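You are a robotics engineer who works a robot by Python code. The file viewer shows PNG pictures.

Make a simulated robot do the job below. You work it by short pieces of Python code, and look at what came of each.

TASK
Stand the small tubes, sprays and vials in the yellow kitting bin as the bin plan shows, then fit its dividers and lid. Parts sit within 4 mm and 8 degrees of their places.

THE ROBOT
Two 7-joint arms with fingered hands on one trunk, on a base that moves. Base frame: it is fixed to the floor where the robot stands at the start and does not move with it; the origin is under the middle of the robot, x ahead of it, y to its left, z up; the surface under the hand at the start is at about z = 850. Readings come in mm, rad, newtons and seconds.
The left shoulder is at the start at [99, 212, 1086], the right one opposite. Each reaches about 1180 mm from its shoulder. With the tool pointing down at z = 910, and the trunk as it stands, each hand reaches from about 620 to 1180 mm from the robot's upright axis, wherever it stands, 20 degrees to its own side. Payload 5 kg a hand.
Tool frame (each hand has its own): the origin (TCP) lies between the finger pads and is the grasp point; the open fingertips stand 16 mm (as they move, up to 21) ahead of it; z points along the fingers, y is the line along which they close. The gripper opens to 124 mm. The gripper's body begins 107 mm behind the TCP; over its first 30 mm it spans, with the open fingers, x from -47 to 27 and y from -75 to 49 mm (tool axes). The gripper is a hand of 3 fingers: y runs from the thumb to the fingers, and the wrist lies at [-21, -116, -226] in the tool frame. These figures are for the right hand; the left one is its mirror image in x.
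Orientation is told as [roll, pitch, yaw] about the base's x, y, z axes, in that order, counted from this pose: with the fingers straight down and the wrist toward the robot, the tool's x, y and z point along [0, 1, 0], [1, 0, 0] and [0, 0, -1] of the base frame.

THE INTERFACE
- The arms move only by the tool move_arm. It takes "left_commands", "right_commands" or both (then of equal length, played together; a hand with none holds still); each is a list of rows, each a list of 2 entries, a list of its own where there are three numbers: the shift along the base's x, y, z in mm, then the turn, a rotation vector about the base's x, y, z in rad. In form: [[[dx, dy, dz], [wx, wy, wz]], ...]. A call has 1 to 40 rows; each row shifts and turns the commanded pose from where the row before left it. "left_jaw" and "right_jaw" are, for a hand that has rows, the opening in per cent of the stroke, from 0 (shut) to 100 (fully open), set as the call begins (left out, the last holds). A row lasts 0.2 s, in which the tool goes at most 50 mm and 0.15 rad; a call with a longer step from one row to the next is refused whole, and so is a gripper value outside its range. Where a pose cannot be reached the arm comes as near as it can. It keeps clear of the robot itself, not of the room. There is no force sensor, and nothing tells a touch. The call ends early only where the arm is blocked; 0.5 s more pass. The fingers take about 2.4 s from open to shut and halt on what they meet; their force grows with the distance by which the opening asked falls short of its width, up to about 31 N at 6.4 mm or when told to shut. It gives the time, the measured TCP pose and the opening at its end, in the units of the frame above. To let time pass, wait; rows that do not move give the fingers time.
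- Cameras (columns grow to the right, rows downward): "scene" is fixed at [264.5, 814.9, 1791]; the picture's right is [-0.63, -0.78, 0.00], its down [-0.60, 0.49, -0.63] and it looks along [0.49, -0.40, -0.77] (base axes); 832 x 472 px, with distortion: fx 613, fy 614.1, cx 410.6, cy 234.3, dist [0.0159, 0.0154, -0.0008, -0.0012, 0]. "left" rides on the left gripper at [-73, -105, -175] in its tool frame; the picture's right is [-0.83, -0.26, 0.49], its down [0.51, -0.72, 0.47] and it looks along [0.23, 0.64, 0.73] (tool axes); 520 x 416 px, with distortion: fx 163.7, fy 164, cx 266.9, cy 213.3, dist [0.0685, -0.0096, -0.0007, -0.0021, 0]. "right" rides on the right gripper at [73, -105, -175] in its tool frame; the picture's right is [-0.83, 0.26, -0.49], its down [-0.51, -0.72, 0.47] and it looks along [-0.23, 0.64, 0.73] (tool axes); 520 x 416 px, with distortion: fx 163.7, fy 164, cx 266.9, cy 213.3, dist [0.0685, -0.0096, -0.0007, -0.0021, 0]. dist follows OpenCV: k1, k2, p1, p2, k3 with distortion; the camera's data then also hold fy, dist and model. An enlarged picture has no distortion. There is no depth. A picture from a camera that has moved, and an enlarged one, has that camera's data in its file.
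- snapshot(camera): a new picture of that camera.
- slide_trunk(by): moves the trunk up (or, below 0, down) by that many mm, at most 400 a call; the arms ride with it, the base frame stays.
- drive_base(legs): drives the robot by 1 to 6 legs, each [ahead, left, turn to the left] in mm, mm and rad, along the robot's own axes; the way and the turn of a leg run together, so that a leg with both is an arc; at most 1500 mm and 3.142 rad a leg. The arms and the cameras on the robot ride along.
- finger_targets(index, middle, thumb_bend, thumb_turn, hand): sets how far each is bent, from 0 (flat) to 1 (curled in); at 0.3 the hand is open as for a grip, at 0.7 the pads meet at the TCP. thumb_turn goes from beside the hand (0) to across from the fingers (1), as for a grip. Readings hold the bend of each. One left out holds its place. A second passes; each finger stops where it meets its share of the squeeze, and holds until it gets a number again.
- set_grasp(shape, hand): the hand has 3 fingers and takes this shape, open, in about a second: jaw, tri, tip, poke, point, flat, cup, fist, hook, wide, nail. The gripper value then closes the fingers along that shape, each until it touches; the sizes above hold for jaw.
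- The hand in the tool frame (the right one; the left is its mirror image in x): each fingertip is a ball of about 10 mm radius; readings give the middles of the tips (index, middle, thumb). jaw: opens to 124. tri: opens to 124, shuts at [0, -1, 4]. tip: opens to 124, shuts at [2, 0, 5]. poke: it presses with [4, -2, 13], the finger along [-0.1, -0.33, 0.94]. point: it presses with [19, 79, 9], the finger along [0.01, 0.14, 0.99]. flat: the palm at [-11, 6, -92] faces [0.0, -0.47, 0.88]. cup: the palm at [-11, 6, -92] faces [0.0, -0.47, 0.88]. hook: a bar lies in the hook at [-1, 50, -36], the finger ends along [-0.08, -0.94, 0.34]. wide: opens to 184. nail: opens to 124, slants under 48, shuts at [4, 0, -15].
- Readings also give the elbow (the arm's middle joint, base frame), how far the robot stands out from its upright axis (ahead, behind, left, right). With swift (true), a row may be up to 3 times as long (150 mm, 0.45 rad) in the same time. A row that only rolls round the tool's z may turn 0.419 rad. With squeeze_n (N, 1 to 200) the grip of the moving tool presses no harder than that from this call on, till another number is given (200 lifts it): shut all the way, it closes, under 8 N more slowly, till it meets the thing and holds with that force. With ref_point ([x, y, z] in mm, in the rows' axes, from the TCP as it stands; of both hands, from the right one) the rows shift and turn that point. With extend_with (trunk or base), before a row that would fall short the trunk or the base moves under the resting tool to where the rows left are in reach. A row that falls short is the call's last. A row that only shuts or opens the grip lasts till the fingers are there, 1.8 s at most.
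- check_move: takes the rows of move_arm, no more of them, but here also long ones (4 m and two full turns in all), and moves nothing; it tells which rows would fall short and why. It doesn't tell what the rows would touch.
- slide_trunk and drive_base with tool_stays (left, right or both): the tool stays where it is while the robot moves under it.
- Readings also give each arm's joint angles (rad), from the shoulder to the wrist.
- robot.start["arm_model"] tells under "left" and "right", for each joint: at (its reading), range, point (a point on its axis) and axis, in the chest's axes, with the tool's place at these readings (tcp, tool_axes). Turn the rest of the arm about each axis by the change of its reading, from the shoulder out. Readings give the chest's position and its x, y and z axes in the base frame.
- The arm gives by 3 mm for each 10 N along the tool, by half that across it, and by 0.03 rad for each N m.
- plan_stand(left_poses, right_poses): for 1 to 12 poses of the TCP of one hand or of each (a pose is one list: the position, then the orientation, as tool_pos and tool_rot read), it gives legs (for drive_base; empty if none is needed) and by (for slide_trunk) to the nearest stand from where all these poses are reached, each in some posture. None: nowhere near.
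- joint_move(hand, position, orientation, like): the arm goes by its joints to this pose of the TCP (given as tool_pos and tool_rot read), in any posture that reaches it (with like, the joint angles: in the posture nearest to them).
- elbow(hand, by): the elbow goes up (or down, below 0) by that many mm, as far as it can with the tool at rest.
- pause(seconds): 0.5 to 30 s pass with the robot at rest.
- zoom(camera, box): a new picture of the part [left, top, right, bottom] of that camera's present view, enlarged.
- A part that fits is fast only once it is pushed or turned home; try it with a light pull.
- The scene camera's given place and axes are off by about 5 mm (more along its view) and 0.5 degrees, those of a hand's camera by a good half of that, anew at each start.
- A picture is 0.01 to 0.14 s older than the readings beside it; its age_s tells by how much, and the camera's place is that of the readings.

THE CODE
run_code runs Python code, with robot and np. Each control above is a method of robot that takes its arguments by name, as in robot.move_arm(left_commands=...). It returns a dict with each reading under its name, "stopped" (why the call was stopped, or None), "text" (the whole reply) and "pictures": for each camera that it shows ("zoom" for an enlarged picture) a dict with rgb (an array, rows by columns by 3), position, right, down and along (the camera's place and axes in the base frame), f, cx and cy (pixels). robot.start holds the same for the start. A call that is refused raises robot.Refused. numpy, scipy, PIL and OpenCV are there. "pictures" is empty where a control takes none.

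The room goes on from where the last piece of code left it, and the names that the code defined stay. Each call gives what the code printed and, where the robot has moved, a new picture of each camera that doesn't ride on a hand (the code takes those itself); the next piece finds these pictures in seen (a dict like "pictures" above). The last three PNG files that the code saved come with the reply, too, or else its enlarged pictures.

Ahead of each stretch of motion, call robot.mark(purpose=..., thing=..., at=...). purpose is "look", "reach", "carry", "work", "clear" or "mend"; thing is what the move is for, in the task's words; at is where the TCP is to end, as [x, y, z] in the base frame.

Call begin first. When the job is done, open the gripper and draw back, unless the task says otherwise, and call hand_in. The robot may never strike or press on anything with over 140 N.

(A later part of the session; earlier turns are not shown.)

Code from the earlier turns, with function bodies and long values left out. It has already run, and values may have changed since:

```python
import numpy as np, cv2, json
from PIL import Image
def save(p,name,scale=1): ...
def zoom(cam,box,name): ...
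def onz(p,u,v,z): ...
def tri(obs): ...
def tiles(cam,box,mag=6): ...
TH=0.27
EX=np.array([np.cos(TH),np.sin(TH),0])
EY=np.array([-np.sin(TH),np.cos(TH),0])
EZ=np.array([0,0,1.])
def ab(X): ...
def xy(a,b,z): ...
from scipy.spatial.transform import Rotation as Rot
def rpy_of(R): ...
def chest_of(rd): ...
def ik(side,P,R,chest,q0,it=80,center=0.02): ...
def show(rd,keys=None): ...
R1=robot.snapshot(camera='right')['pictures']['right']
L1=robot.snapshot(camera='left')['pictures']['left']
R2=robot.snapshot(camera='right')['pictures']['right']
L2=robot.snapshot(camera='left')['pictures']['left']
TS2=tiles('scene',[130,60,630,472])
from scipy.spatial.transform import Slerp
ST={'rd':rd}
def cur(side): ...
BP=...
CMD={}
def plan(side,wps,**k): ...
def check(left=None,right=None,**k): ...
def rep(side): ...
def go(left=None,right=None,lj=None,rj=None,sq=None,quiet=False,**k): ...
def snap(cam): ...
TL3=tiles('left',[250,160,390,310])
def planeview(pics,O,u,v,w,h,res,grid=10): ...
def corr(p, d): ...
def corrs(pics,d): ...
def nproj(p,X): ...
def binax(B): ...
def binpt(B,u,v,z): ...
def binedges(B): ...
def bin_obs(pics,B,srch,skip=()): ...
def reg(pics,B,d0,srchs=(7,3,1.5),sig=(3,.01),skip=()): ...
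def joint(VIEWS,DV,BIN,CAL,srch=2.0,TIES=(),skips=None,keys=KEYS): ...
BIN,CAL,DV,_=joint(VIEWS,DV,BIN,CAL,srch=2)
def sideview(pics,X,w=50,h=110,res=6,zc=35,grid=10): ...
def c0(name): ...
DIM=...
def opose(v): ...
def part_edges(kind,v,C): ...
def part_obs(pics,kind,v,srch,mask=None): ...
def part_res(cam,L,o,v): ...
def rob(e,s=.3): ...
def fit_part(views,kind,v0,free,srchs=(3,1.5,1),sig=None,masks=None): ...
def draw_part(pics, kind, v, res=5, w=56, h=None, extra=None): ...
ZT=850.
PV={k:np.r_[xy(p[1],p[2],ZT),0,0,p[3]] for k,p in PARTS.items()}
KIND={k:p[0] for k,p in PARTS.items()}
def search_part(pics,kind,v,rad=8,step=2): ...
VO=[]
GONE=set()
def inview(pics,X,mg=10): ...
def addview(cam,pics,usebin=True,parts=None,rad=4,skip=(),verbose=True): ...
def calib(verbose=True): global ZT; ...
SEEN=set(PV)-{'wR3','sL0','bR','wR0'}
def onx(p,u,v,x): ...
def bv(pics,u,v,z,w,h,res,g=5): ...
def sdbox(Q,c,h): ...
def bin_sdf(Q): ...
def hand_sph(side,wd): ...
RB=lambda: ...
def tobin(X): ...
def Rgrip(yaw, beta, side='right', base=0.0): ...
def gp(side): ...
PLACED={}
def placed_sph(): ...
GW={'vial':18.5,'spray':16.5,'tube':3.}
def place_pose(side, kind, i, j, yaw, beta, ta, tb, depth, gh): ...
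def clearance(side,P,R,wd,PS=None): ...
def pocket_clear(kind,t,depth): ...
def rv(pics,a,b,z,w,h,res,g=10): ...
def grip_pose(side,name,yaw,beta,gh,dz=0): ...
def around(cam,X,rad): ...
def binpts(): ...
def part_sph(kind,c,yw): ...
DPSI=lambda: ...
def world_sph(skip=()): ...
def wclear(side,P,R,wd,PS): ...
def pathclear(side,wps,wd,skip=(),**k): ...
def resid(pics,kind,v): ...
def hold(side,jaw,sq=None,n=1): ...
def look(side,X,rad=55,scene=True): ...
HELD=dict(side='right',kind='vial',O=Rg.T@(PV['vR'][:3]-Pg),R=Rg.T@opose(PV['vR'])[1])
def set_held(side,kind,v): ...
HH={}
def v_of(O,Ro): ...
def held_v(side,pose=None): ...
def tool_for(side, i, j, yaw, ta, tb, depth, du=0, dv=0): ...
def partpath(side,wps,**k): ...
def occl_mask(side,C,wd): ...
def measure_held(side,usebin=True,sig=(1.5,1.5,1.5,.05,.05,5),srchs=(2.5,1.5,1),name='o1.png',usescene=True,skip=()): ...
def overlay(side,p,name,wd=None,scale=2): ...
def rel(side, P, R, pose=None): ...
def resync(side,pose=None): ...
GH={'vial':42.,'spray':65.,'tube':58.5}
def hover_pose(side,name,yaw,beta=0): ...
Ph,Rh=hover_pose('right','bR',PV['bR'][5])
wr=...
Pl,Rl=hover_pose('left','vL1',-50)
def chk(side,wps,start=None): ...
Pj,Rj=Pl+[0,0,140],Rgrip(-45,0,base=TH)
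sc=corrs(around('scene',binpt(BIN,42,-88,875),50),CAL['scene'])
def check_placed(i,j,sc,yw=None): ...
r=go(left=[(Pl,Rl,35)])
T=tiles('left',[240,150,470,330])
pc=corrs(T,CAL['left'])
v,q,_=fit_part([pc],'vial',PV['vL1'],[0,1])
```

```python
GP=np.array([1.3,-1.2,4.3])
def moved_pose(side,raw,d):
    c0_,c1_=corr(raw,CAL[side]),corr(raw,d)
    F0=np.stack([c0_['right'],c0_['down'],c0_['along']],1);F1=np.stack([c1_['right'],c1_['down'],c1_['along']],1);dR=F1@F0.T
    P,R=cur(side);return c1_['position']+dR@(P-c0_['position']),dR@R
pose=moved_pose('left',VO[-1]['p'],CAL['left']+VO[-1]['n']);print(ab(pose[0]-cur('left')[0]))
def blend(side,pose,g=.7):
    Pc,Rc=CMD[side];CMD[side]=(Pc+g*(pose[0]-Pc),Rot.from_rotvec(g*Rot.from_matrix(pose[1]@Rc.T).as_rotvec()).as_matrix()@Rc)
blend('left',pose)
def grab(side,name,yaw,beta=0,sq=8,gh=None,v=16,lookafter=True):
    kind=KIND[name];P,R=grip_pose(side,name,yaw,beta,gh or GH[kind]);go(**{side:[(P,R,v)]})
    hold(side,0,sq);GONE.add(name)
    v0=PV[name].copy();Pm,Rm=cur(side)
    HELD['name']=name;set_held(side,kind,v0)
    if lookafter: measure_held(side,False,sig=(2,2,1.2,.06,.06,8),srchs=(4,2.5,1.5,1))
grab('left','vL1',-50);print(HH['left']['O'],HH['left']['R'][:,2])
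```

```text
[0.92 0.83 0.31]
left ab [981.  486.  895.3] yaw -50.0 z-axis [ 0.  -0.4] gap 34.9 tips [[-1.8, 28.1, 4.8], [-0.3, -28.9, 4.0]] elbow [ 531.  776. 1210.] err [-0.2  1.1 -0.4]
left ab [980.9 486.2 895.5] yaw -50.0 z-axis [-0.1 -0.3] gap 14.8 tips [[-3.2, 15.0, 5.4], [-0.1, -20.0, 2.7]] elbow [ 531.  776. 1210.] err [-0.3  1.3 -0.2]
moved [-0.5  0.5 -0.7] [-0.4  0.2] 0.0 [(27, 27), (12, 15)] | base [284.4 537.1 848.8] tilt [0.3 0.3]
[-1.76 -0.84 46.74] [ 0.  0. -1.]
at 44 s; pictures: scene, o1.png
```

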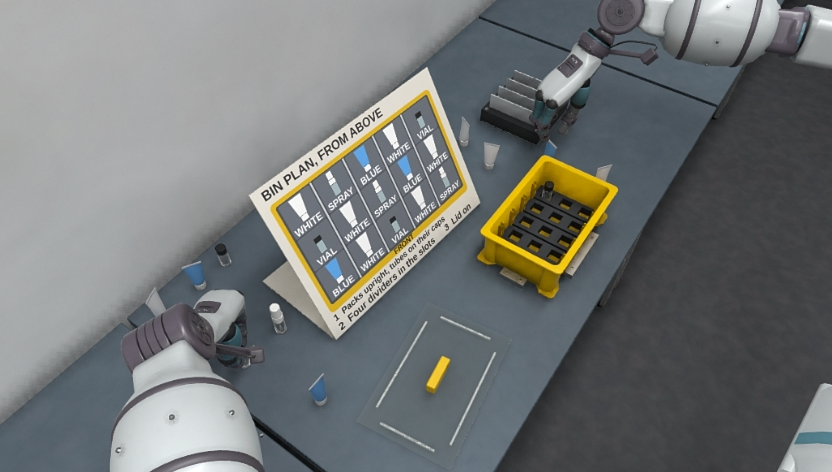

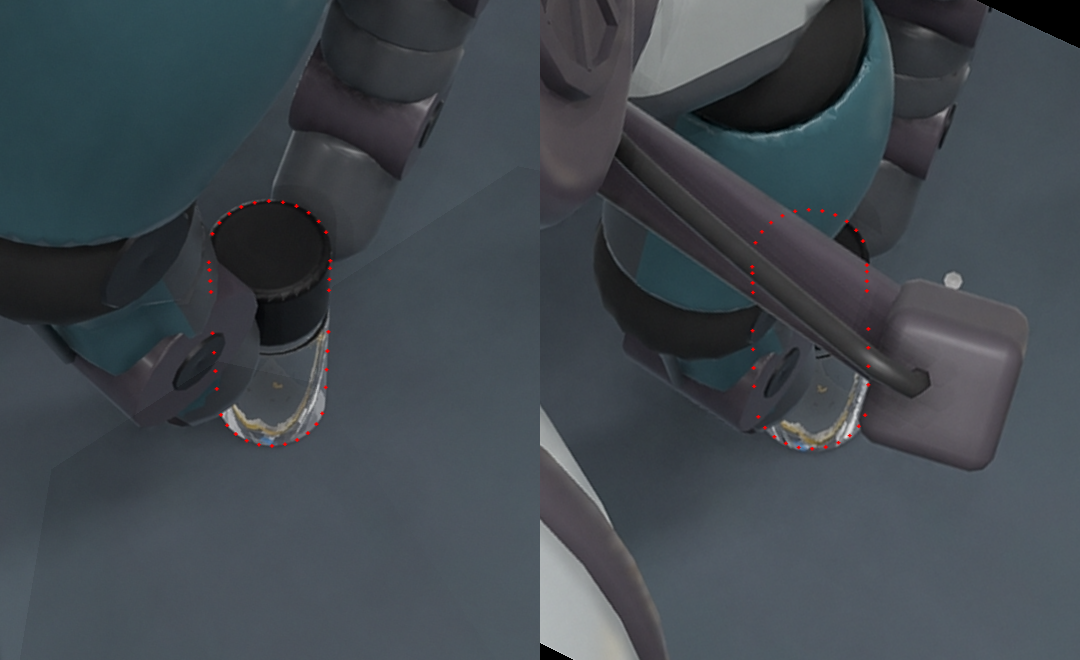

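```python
rep('right')
PS=world_sph()
print([(y,round(float(wclear('left',*tool_for('left',-1,0,y,0,0,14.5),24,PS)),1)) for y in range(-105,-60,5)])
def carry_left(i,j,yaw,ta=0,tb=0,depth=-8,via=None,zt=1000):
    P,R=CMD['left'];Ph,Rh=tool_for('left',i,j,yaw,ta,tb,depth);a,b,z=ab(P)
    sl=Slerp([0,1],Rot.from_matrix([R,Rh]));Rm=lambda t:sl(t).as_matrix()
    w=[(P+[0,0,22],R,14),(xy(a-10,b,zt),R,35)]
    for (aa,bb,t) in (via if via is not None else [(790,400,.5)]): w.append((xy(aa,bb,zt+15),Rm(t),48))
    w+=[(np.r_[Ph[:2],zt+8]+20*EY,Rh,48),(np.r_[Ph[:2],zt-15],Rh,28),(Ph+[0,0,14],Rh,22),(Ph,Rh,10)]
    return w
w=carry_left(-1,0,-88);print(pathclear('left',w,19));print(partpath('left',w));check(left=w)
```

```text
right ab [ 792.7 -236.1  946.8] yaw 64.2 z-axis [-0.2  0. ] gap 23.3 tips [[1.8, 21.5, 6.0], [-0.4, -22.7, 2.6]] elbow [ 330. -453. 1195.] err [1.4 1.2 1.8]
[(-105, 1.0), (-100, 3.6), (-95, 6.2), (-90, 8.7), (-85, 7.0), (-80, 4.6), (-75, 1.9), (-70, -0.7), (-65, -3.3)]
[28.2, 35.9, 43.9, 59.4, 74.0, 81.5, 82.1, 80.2, 86.6, 106.6, 134.9, 147.3, 137.0, 100.5, 72.3, 62.4, 62.7, 63.6, 58.8, 41.5, 25.6, 17.2, 13.8, 11.2]
[1.2, 11.5, 32.1, 61.3, 65.9, 70.4, 53.8, 50.0, 58.8, 88.1, 116.7, 116.0, 115.3, 98.0, 58.0, 31.6, 30.7, 38.7, 28.9, 17.7, 16.6, 15.7, 12.8, 8.0]
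left 24 board 64 wall 173 elbowz 1118 marg 0.39 elbow [ 666.  505. 1118.] q [ 1.6   0.35 -1.46  1.91  1.16 -1.02  0.12] | ['every row is in reach']
at 44 s; pictures: scene
```

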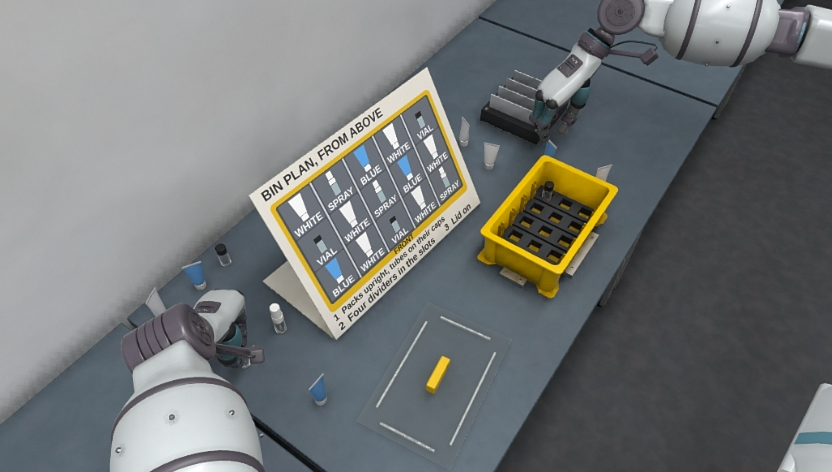

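```python
w=carry_left(-1,0,-89)
robot.mark(purpose='carry',thing='vial',at=[float(x) for x in tool_for('left',-1,0,-89,0,0,15)[0]])
r=go(left=w)
v2,raw=measure_held('left',sig=(.8,.8,.8,.02,.02,5));save(snap('left'),'l.png',2);print(HH['left']['O'])
```

```text
left ab [659.7 -54.4 920.7] yaw -88.6 z-axis [-0.2 -0.3] gap 14.7 tips [[-3.2, 15.0, 5.4], [-0.2, -18.0, 3.1]] elbow [ 681.  503. 1185.] err [ 0.3  1.1 -2.6]
reg 77 0.04 tool shift [-0.3  0.5  0.3]
moved [-1.1  0.8  1.7] [ 0.6 -0.8] 0.0 [(28, 28), (19, 21)] | base [-43.4   2.2 875.9] tilt [-0.6 -0.2]
[-2.84 -1.64 45.02]
at 49 s; pictures: scene, o1.png, l.png
```

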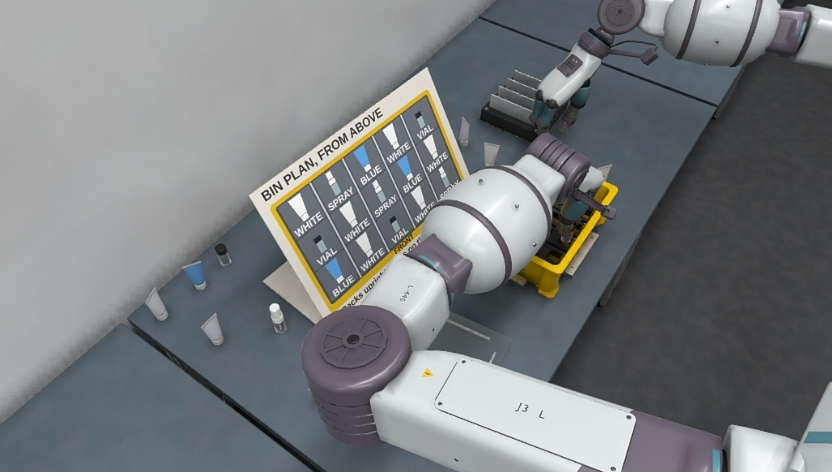

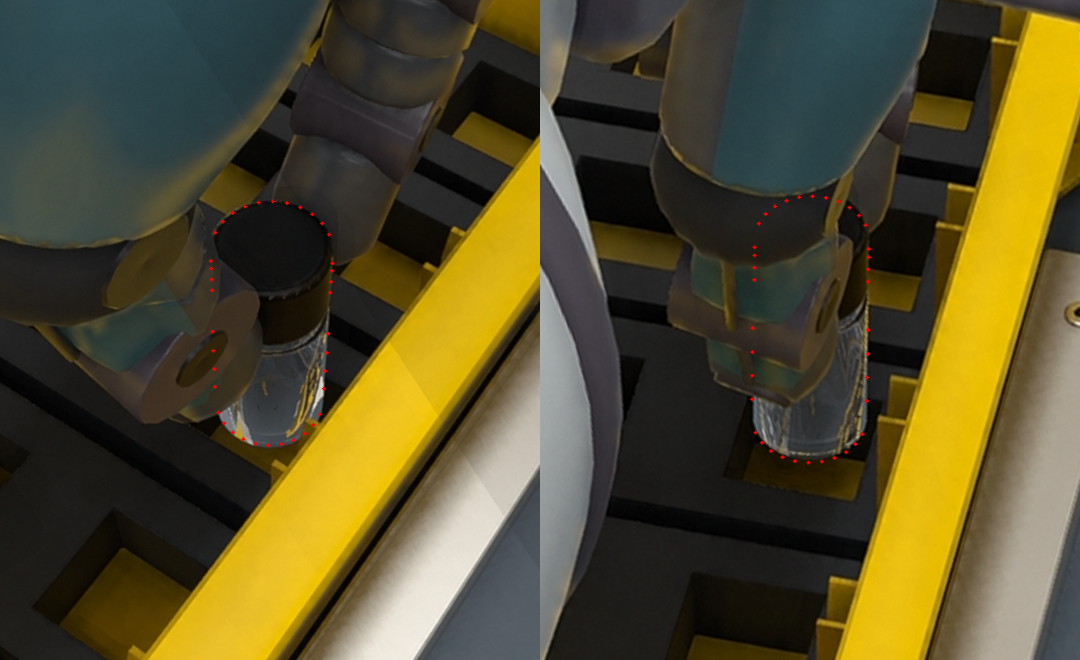

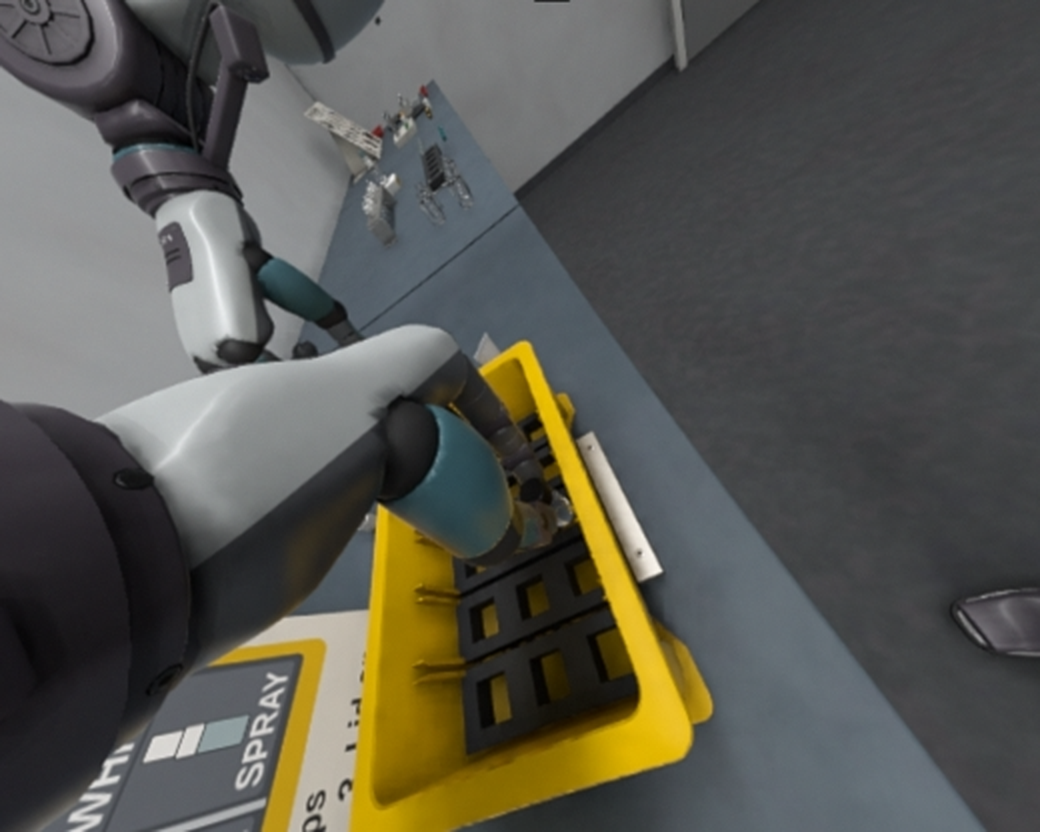

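```python
def insert(side,i,j,yaw,ta=0,tb=0,depth=14.5,pre=-3.5,v=6,meas=True):
    resync(side,HH[side]['pose'])
    w=[(*tool_for(side,i,j,yaw,ta,tb,pre),2.5),(*tool_for(side,i,j,yaw,ta,tb,2),4),(*tool_for(side,i,j,yaw,ta,tb,depth),v)]
    print(pathclear(side,w,GW[HH[side]['kind']]))
    go(**{side:w})
    if meas: measure_held(side,sig=(.7,.7,.7,.03,.03,5),skip=[(i,j)])
HH['left']['O']=HH['left']['O']*.65+.35*np.array([-1.76,-0.84,46.74])
insert('left',-1,0,-89)
```

```text
[10.5, 10.7, 10.6, 10.5, 10.5, 10.5, 10.2]
left ab [659.9 -58.3 900.5] yaw -88.1 z-axis [-0.5 -0.8] gap 15.1 tips [[-3.2, 15.0, 5.4], [-0.2, -20.2, 3.2]] elbow [ 682.  504. 1177.] err [-1.  -2.6  0.8]
reg 63 0.03 tool shift [-0.3  1.   0.2]
moved [ 0.9 -1.6  0.8] [-2.6 -0.9] 0.0 [(19, 19), (16, 19)] | base [-42.3  -3.5 856. ] tilt [-0.4  3. ]
at 51 s; pictures: scene, o1.png
```

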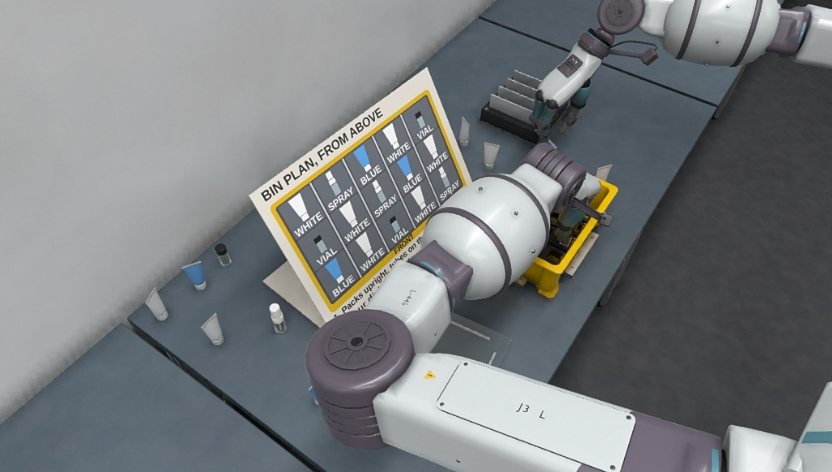

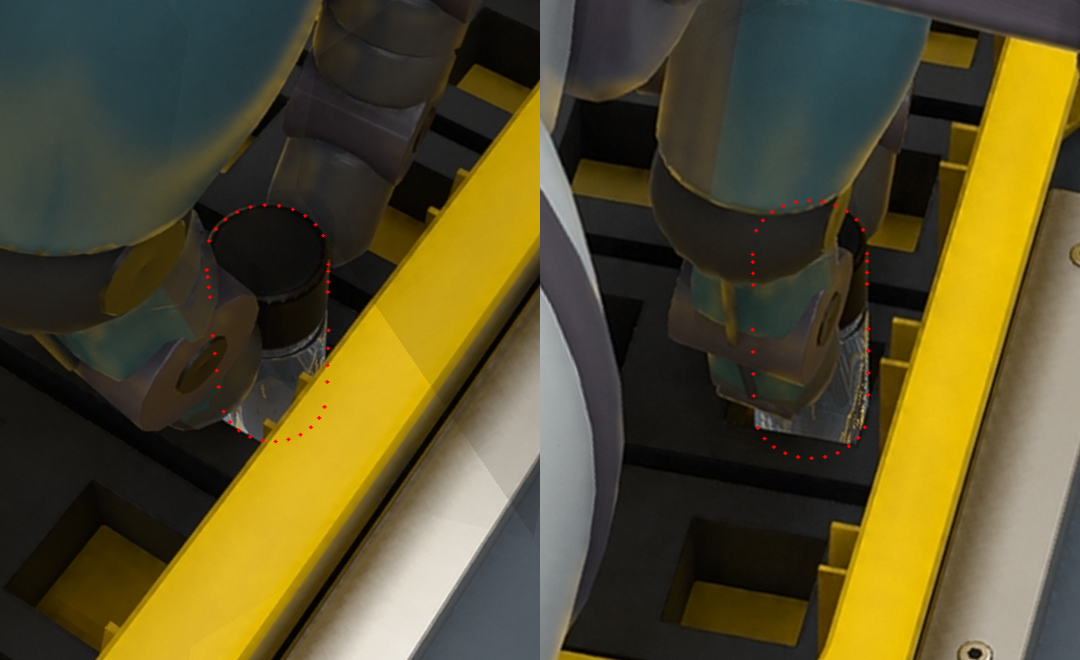

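```python
robot.mark(purpose='clear',thing='vial',at=[float(x) for x in CMD['left'][0]+[0,0,90]])
r=hold('left',19.5);PLACED[(-1,0)]=('vial',0);HH.pop('left')
cl=lambda p:corr(p,CAL['left']);cr=lambda p:corr(p,CAL['right'])
X,e=tri([(cl(L1),199/2,355/2),(cl(L2),394/2,174/2)]);print('sign corner',ab(X),e)
X,e=tri([(cl(L1),63/2,284/2),(cl(L2),297/2,45/2)]);print('sign corner',ab(X),e)
X,e=tri([(cr(R1),758/2,164/2),(cr(R2),975/2,382/2)]);print('sign2',ab(X),e)
X,e=tri([(cl(L1),432/2,120/2),(cr(R2),630/2,63/2)]);print('sign2 left',ab(X),e)
SC2=corrs(TS2,CAL['scene'])
Image.fromarray(planeview(SC2,xy(1190,450,850),-EY,-EX,260,140,4,10)).save('o1.png')
Image.fromarray(planeview(corrs(TL3,CAL['left']),xy(1190,450,850),-EY,-EX,260,140,4,10)).save('o2.png')
```

```text
left ab [660.2 -58.3 900.7] yaw -88.1 z-axis [-0.5 -0.8] gap 23.2 tips [[-2.0, 22.2, 6.3], [0.0, -23.1, 4.0]] elbow [ 682.  504. 1177.] err [-0.7 -2.6  1. ]
sign corner [1218.7   804.54 1449.01] [1.1, 1.1]
sign corner [1226.64  803.38 1577.54] [0.2, 0.2]
sign2 [1241.74 -401.24 1448.45] [0.1, 0.1]
sign2 left [1332.06  271.12 1437.12] [4.4, 4.4]
at 52 s; pictures: scene, o1.png, o2.png
```

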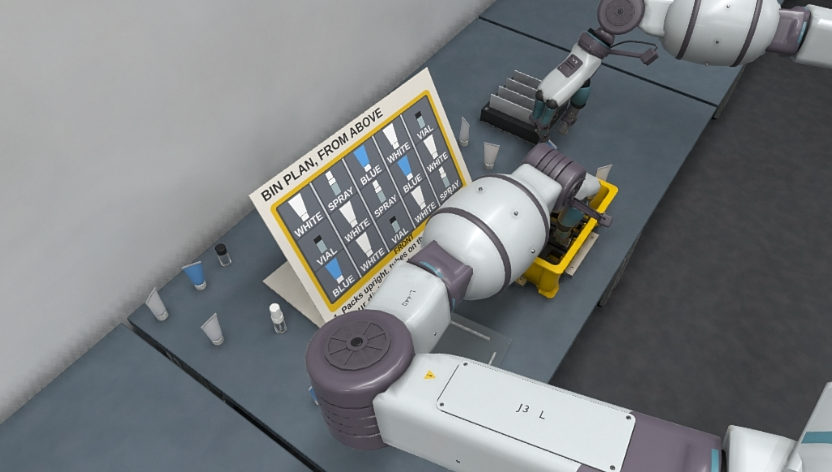

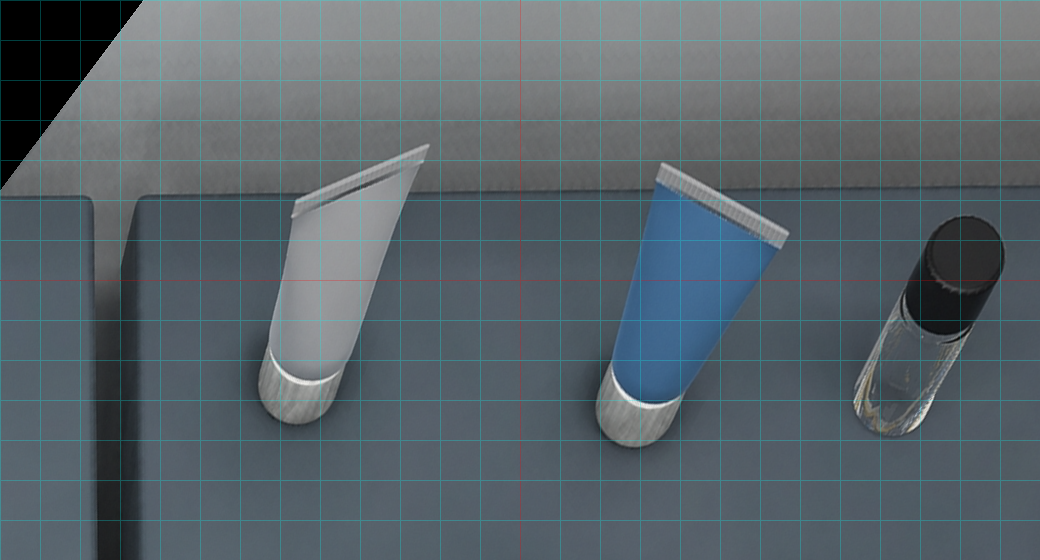

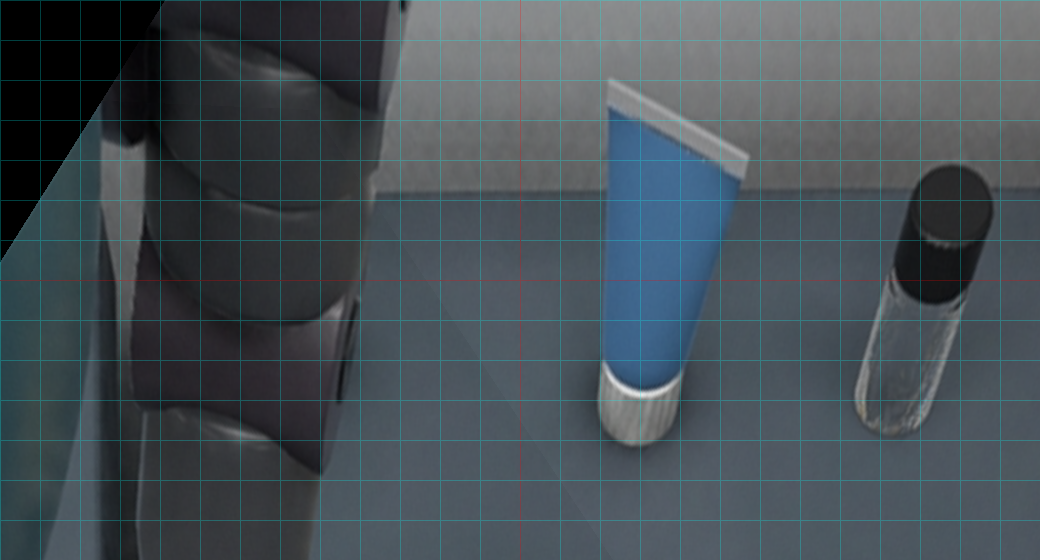

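```python
def room(side,P,R,pts,wd=36):
    S=hand_sph(side,wd);Q=P+S[:,:3]@R.T;r=S[:,3].copy();r[-2]=85
    t=np.linspace(0,1,10)[:,None];A=np.vstack([pts[3]*(1-t)+pts[5]*t,(pts[1]*(1-t)+pts[3]*t)])
    Q=np.vstack([Q,A]);r=np.r_[r,[80,70,65,65,70,76,76,76,70,65],[70]*10]
    b=(np.linalg.norm(Q[:,None]-BP[None],axis=2).min(1)-r);w=(1233-0.01*(Q@EY)-Q@EX-r)
    return b.min(),w.min(),b.argmin(),w.argmin()
def simulate(side,rows,start=None,q=None,ch=None,wd=36,full=False):
    r=ST['rd'];q=np.array(r[side+'_joint angles'] if q is None else q);ch=ch or chest_of(r);P,R=start if start else cur(side)
    mb=1e9;mz=1e9;mm=1e9;mw=1e9;me=0
    for dp,dr in rows:
        P=P+dp;R=Rot.from_rotvec(dr).as_matrix()@R
        q,err,marg,pts=ik(side,P,R,ch,q,it=14,center=0.02);b,w,_,_=room(side,P,R,pts,wd)
        mb=min(mb,b);mz=min(mz,pts[3][2]);mm=min(mm,marg.min());mw=min(mw,w);me=max(me,err)
    return 'board %.0f wall %.0f elbowz %.0f marg %.2f err %.0f elbow %s q %s'%(mb,mw,mz,mm,me,ab(pts[3]).round(),q.round(2))
def Rgp(yaw,beta,pitch): # pitch: fingers point forward, wrist goes back
    return Rgrip(yaw,beta,base=TH)@Rot.from_rotvec([-np.radians(pitch),0,0]).as_matrix()
print(ab(Rgp(0,0,10)[:,2]))
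ch=chest_of(ST['rd']);PS=world_sph(['vL2'])
for bet in(0,-10,-15,-22):
    s=''
    for yaw in(-50,-60,-70,-80,-90,-100):
        P,R=grip_pose('left','vL2',yaw,bet,42);q,err,marg,pts=ik('left',P,R,ch,[1.9,.6,-1.5,1.,1.7,-.9,-.3]);b,w,_,_=room('left',P,R,pts)
        s+='%4d: b%3.0f w%3.0f p%3.0f e%2.0f q4 %.2f|'%(yaw,b,w,wclear('left',P,R,36,PS),err,q[3])
    print(bet,s)
```

```text
[ 0.17 -0.   -0.98]
0  -50: b 12 w 13 p 10 e 0 q4 0.63| -60: b 35 w 18 p  3 e 0 q4 0.40| -70: b 37 w  1 p -0 e15 q4 0.13| -80: b 46 w-20 p -0 e38 q4 0.33| -90: b 44 w-40 p  1 e57 q4 0.33|-100: b 41 w-59 p  7 e76 q4 0.33|
-10  -50: b-13 w 25 p 14 e 0 q4 0.86| -60: b 13 w 30 p  6 e 0 q4 0.76| -70: b 40 w 36 p  1 e 0 q4 0.62| -80: b 46 w 20 p -0 e 0 q4 0.40| -90: b 45 w  0 p -0 e18 q4 0.33|-100: b 48 w-20 p  3 e40 q4 0.39|
-15  -50: b-23 w 29 p 16 e 0 q4 0.95| -60: b  5 w 34 p  8 e 0 q4 0.88| -70: b 30 w 40 p  2 e 0 q4 0.77| -80: b 49 w 40 p  0 e 0 q4 0.63| -90: b 49 w 20 p -1 e 0 q4 0.39|-100: b 37 w -0 p  2 e17 q4 0.03|
-22  -50: b-32 w 34 p 18 e 0 q4 1.05| -60: b-10 w 39 p 11 e 0 q4 1.00| -70: b 11 w 46 p  4 e 0 q4 0.93| -80: b 32 w 53 p  0 e 0 q4 0.83| -90: b 52 w 48 p -1 e 0 q4 0.68|-100: b 61 w 27 p -0 e 0 q4 0.46|
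at 52 s; pictures: none, as the robot has not moved
```

```python
def grip_pose(side,name,yaw,beta,gh,dz=0,pitch=0):
    R=Rgp(yaw,beta,pitch);return PV[name][:3]+(gh+dz)*EZ-R@gp(side),R
for nm in('bL2','wL2'):
  PS=world_sph([nm])
  for bet in(-10,0,10):
    s=''
    for pit in(0,6,10,14):
        P,R=grip_pose('left',nm,PV[nm][5],bet,58.5,0,pit);q,err,marg,pts=ik('left',P,R,ch,[1.9,.6,-1.5,1.,1.7,-.9,-.3]);b,w,_,_=room('left',P,R,pts,22)
        s+='%4d: b%3.0f w%3.0f p%3.0f e%2.0f q4 %.2f|'%(pit,b,w,wclear('left',P,R,22,PS),err,q[3])
    print(nm,bet,s)
```

```text
bL2 -10    0: b -4 w 19 p 38 e 0 q4 1.01|   6: b  7 w 25 p 39 e 0 q4 1.09|  10: b 15 w 29 p 39 e 0 q4 1.13|  14: b 22 w 32 p 39 e 0 q4 1.16|
bL2 0    0: b 25 w 10 p 38 e 0 q4 0.88|   6: b 33 w 19 p 39 e 0 q4 0.98|  10: b 39 w 24 p 39 e 0 q4 1.03|  14: b 44 w 27 p 40 e 0 q4 1.07|
bL2 10    0: b 56 w  2 p 38 e 0 q4 0.72|   6: b 61 w 11 p 39 e 0 q4 0.84|  10: b 65 w 17 p 40 e 0 q4 0.90|  14: b 69 w 22 p 40 e 0 q4 0.96|
wL2 -10    0: b 15 w  4 p 47 e 0 q4 0.92|   6: b  0 w 13 p 46 e 0 q4 1.03|  10: b -5 w 18 p 44 e 0 q4 1.09|  14: b-10 w 21 p 43 e 0 q4 1.14|
wL2 0    0: b 46 w 10 p 47 e 0 q4 1.00|   6: b 34 w 18 p 46 e 0 q4 1.10|  10: b 28 w 21 p 44 e 0 q4 1.15|  14: b 22 w 25 p 43 e 0 q4 1.20|
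wL2 10    0: b 57 w 16 p 47 e 0 q4 1.05|   6: b 43 w 21 p 45 e 0 q4 1.14|  10: b 34 w 25 p 44 e 0 q4 1.19|  14: b 27 w 27 p 43 e 0 q4 1.24|
at 52 s; pictures: none, as the robot has not moved
```

```python
def hover_pose(side,name,yaw,beta=0,pitch=0,up=24):
    k=KIND[name];return grip_pose(side,name,yaw,beta,GH[k],DIM[k]['H']-GH[k]+up,pitch)
def back_left(Ph,Rh,via,zt=985):
    P,R=CMD['left'];sl=Slerp([0,1],Rot.from_matrix([R,Rh]));Rm=lambda t:sl(t).as_matrix()
    w=[(P+[0,0,20],R,14),(np.r_[P[:2],zt-15],R,35)]
    for aa,bb,t in via:w.append((xy(aa,bb,zt+15),Rm(t),48))
    w+=[(Ph+[0,0,30],Rh,45),(Ph,Rh,22)];return w
Ph,Rh=hover_pose('left','bL2',PV['bL2'][5],0,7)
w=back_left(Ph,Rh,[(690,60,0.05),(830,440,.5),(1060,480,.9)]);print(pathclear('left',w,24));check(left=w)
```

```text
[0.7, 5.3, 18.6, 30.4, 45.3, 44.8, 51.1, 58.1, 84.6, 121.3, 134.6, 124.0, 90.8, 71.5, 68.1, 71.2, 74.6, 74.6, 71.2, 63.1, 61.1, 45.2, 28.3, 19.6]
left 24 board 35 wall 22 elbowz 1173 marg 0.41 err 0 elbow [ 625.  653. 1173.] q [ 1.65  0.68 -1.24  1.04  1.38 -0.78 -0.13] | ['every row is in reach']
at 52 s; pictures: scene
```

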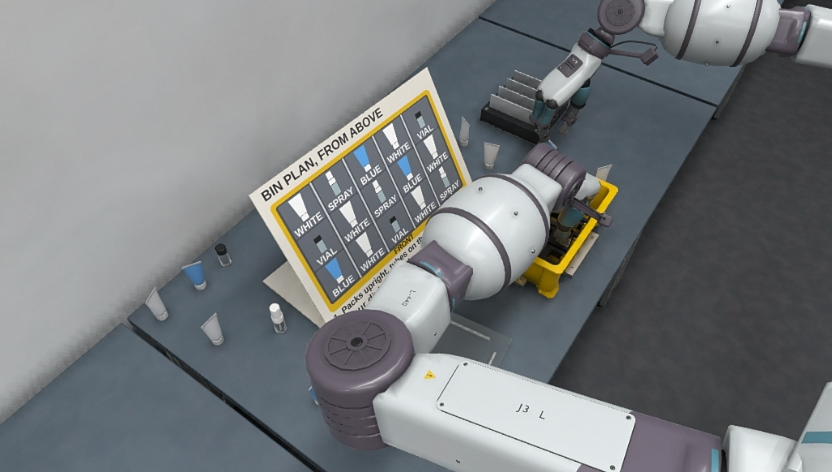

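```python
robot.mark(purpose='reach',thing='blue tube',at=[float(x) for x in Ph-[0,0,32]])
r=go(left=w)
def hover_look(side,name,others=True):
    kind=KIND[name];X=PV[name][:3]+[0,0,30];raw=around(side,X,60);pc=corrs(raw,CAL[side])
    wd=ST['rd'][side+'_finger_gap'];m=occl_mask(side,pc[0]['position'],wd)
    v,q,_=fit_part([pc],kind,PV[name],[0,1]+([5] if kind=='tube' else []),srchs=(4,2,1),masks=[m])
    print(name,'hand-world',ab(v[:3]-PV[name][:3]).round(1),round(v[5]-PV[name][5],1),q)
    Image.fromarray(draw_part(pc,kind,v,res=5,w=110,h=110)).save('o1.png');return v,q
v,q=hover_look('left','bL2');save(snap('left'),'l.png',2)
sc=corrs(around('scene',binpt(BIN,-42,0,875),50),CAL['scene']);Image.fromarray(check_placed(-1,0,sc)).save('o2.png')
```

```text
left ab [1159.9  419.5  947.3] yaw -29.4 z-axis [ 6.3 -3.4] gap 23.2 tips [[-2.0, 22.2, 6.3], [0.0, -23.1, 4.0]] elbow [ 634.  656. 1213.] err [ 0.2 -2.6  3. ]
bL2 hand-world [ 0.9 -0.1  0. ] 1.4 [(27, 27)]
(-1, 0) vial offset [ 0.1 -2.2 -0. ] 0 [(20, 21)]
at 57 s; pictures: scene, o1.png, l.png, o2.png
```

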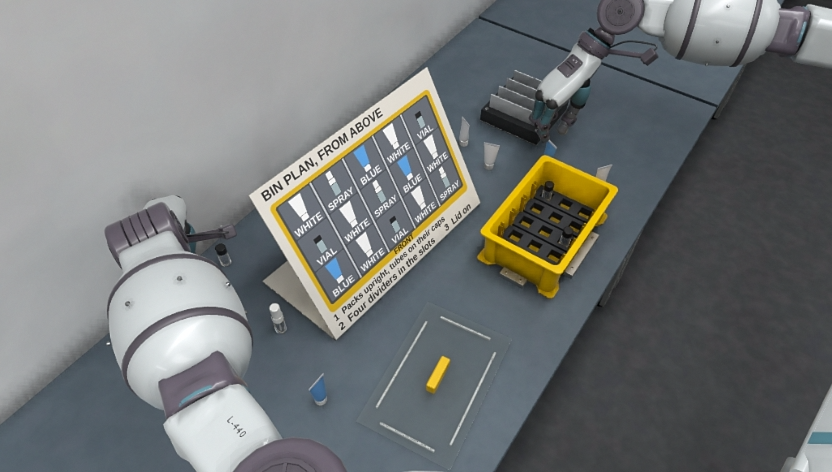

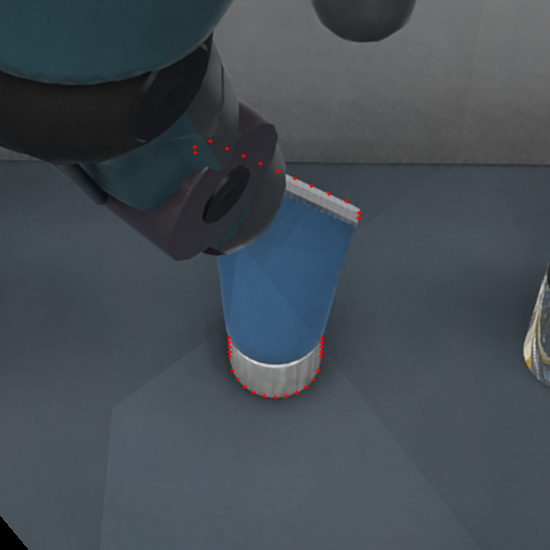

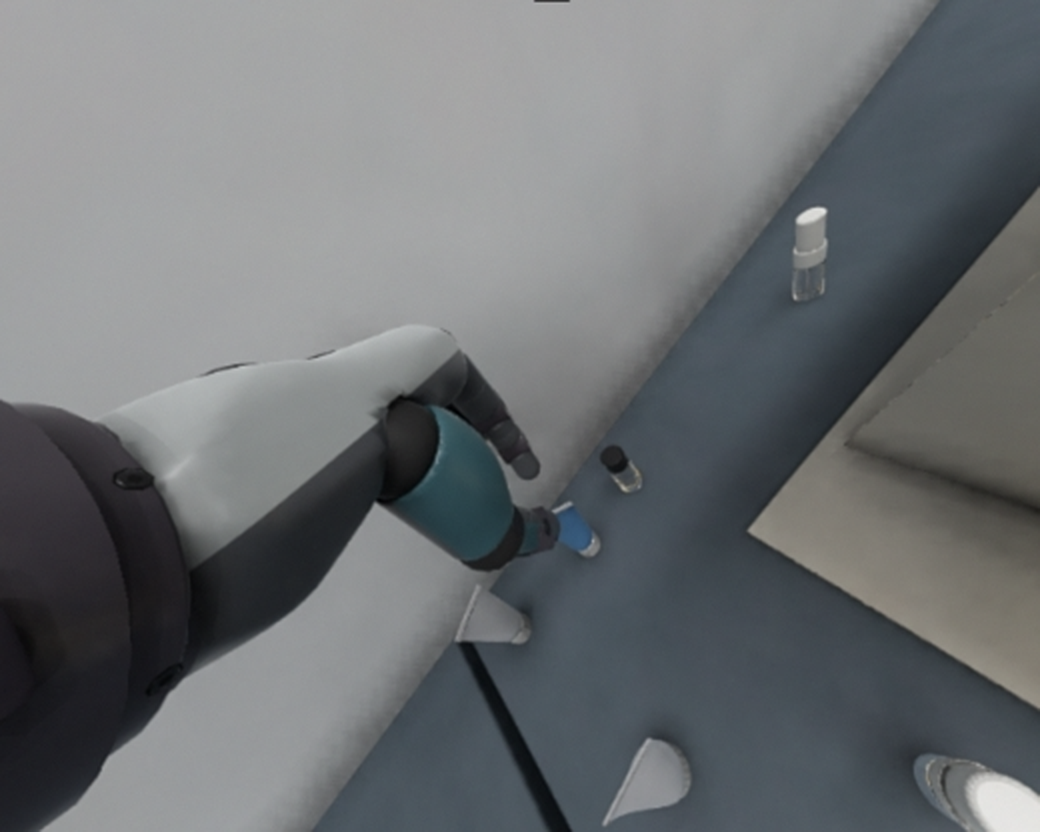

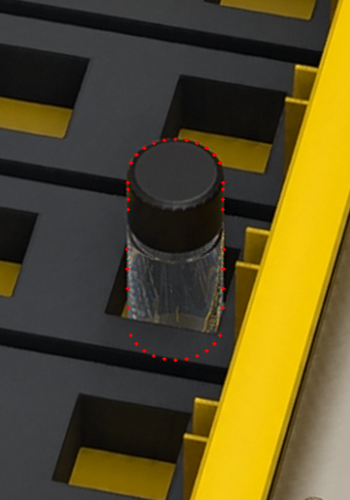

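```python
Lc=corr(snap('left'),CAL['left']);X=onz(Lc,808/2,293/2,ZT);print(ab(X))
KIND['sB']='spray';PV['sB']=np.r_[X,0,0,0]
T=tiles('left',[215,80,520,416]);pc=corrs(T,CAL['left'])
PV['sB']=search_part(pc,'spray',PV['sB'],rad=8);addview('left',T,False,parts=['sB','vL2','bL2','wL2','wL1']);calib(False);print(ab(PV['sB'][:3]))
print('foot',ab(onz(Lc,748/2,530/2,ZT)),ab(onz(Lc,1039/2,188/2,ZT)),'strut',ab(onz(Lc,846/2,444/2,ZT+3)))
pose=moved_pose('left',VO[-1]['p'],CAL['left']+VO[-1]['n']);print(ab(pose[0]-cur('left')[0]));blend('left',pose,.8)
def grab(side,name,yaw,beta=0,pitch=0,sq=8,gh=None,v=16):
    kind=KIND[name];P,R=grip_pose(side,name,yaw,beta,gh or GH[kind],0,pitch);go(**{side:[(P,R,v)]})
    hold(side,0,sq);GONE.add(name)
    HELD['name']=name;set_held(side,kind,PV[name].copy())
    measure_held(side,False,sig=(2,2,1.2,.08,.08,8),srchs=(5,3,1.5,1))
    print('in hand',HH[side]['O'],HH[side]['R'][:,2])
grab('left','bL2',PV['bL2'][5]+.5,0,7)
```

```text
[1134.51  127.17  849.43]
left bin None sB[0.2 0. ] vL2[ 0.6 -0.4] bL2[ 0.8 -0.1] wL2[1.  0.3] wL1[0.3 0.3]
[1134.57  128.08  849.53]
foot [1073.22  346.27  849.53] [1047.72   25.73  849.53] strut [1055.2   265.59  852.53]
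[-0.04  0.1  -0.75]
left ab [1158.6  421.4  912. ] yaw -28.9 z-axis [ 6.5 -3.4] gap 23.2 tips [[-2.0, 22.2, 6.3], [0.0, -23.1, 4.0]] elbow [ 629.  649. 1198.] err [-1.1 -0.6 -0.4]
left ab [1158.4  421.9  912. ] yaw -28.9 z-axis [ 6.5 -3.4] gap 2.8 tips [[-3.8, 8.0, 5.3], [-0.3, -13.8, 3.4]] elbow [ 629.  649. 1198.] err [-1.3 -0.2 -0.4]
moved [ 1.3 -1.5  0.2] [-1.3 -2.6] -9.0 [(31, 31), (0, 0)] | base [464.6 469.6 849.8] tilt [-2.2  2. ]
in hand [-1.36 -5.69 62.02] [ 0.01  0.08 -1.  ]
at 60 s; pictures: scene, o1.png
```

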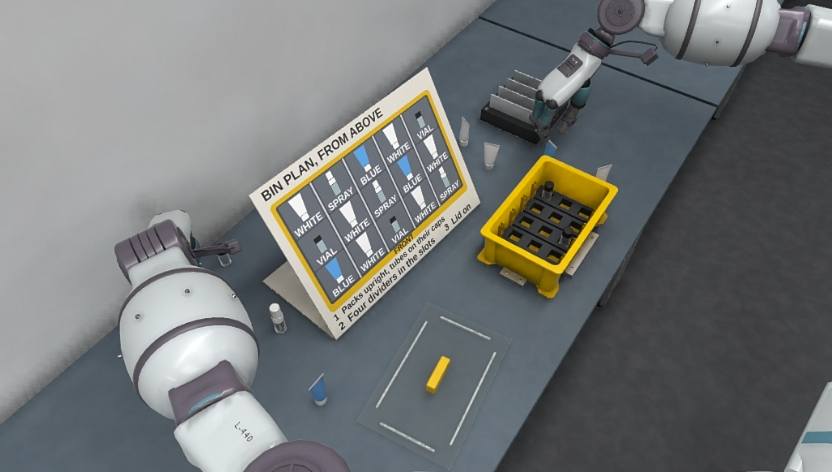

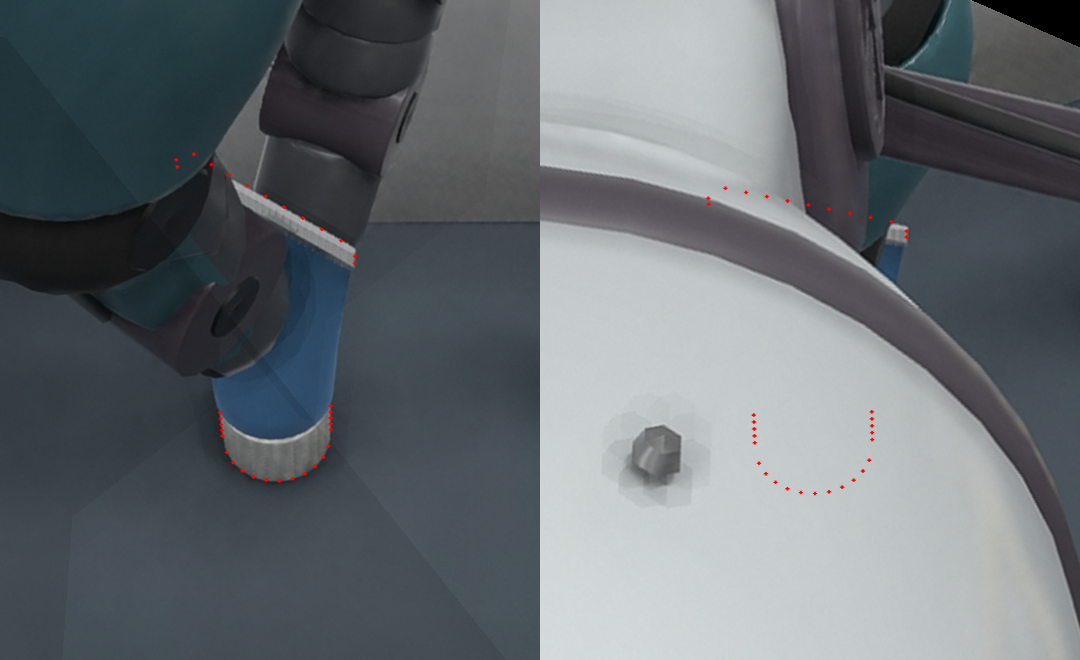

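```python
PS=world_sph()
print([(y,round(float(wclear('left',*tool_for('left',0,-1,y,0,0,14.5),12,PS)),1)) for y in range(-105,-60,10)])
w=carry_left(0,-1,-82,via=[(1060,480,.15),(830,440,.5)],zt=1005);print(pathclear('left',w,4));print(partpath('left',w));check(left=w)
```

```text
[(-105, 32.0), (-95, 30.6), (-85, 30.0), (-75, 28.2), (-65, 26.3)]
[41.9, 45.8, 57.4, 74.9, 93.3, 87.2, 86.0, 90.8, 95.4, 97.8, 89.9, 88.2, 92.6, 112.9, 144.5, 151.7, 129.5, 95.5, 72.6, 67.3, 67.0, 77.5, 84.8, 76.8, 58.2, 48.9, 41.5, 39.2]
[2.1, 12.3, 32.8, 48.5, 64.0, 45.8, 40.1, 44.1, 58.5, 64.1, 45.1, 42.5, 51.6, 85.6, 105.5, 104.9, 104.3, 74.8, 34.6, 20.5, 20.4, 42.9, 52.2, 50.9, 43.5, 25.6, 12.8, 8.0]
left 28 board 33 wall 23 elbowz 1113 marg 0.41 err 0 elbow [ 668.  476. 1113.] q [ 1.59  0.29 -1.42  1.82  1.08 -0.97  0.19] | ['every row is in reach']
at 60 s; pictures: scene
```

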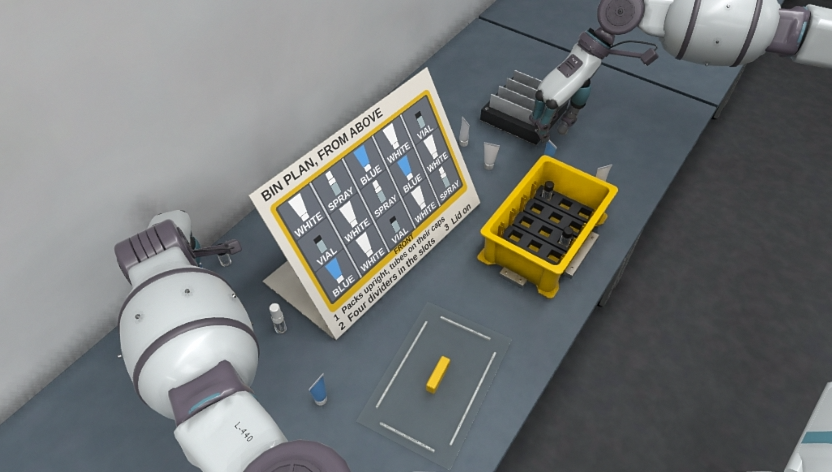

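```python
robot.mark(purpose='carry',thing='blue tube',at=[float(x) for x in tool_for('left',0,-1,-82,0,0,15)[0]])
r=go(left=w)
v2,raw=measure_held('left',sig=(1,1,.8,.03,.03,5),name='o2.png');print(HH['left']['O'])
ST['rd']=robot.pause(seconds=0.5);rep('left')
v2,raw=measure_held('left',sig=(1,1,.8,.03,.03,5));print(HH['left']['O'])
```

```text
left ab [701.  -98.6 937.3] yaw -81.4 z-axis [ 1.2 -4.4] gap 2.9 tips [[-2.7, 8.3, 5.5], [-0.3, -13.8, 3.4]] elbow [ 690.  476. 1185.] err [ 0.1  0.5 -1.7]
reg 112 0.03 tool shift [ 1.  -0.2  0.6]
moved [ 0.3 -1.2 -0. ] [-0.5 -3. ] 4.5 [(14, 19), (10, 14)] | base [  1.3 -45.  875.6] tilt [-2.7  1.4]
[-1.21 -4.45 62.16]
left ab [700.9 -98.6 937.4] yaw -81.2 z-axis [ 1.3 -4.4] gap 2.9 tips [[-2.7, 8.3, 5.5], [-0.3, -13.8, 3.4]] elbow [ 690.  476. 1185.] err [ 0.   0.5 -1.6]
reg 112 0.03 tool shift [ 1.  -0.2  0.6]
moved [-0.3 -1.7  0.2] [-1.5 -0.2] -0.6 [(22, 27), (4, 11)] | base [  0.8 -46.6 875.9] tilt [-2.4  2.8]
[-1.78 -2.85 62.08]
at 66 s; pictures: scene, o2.png, o1.png
```

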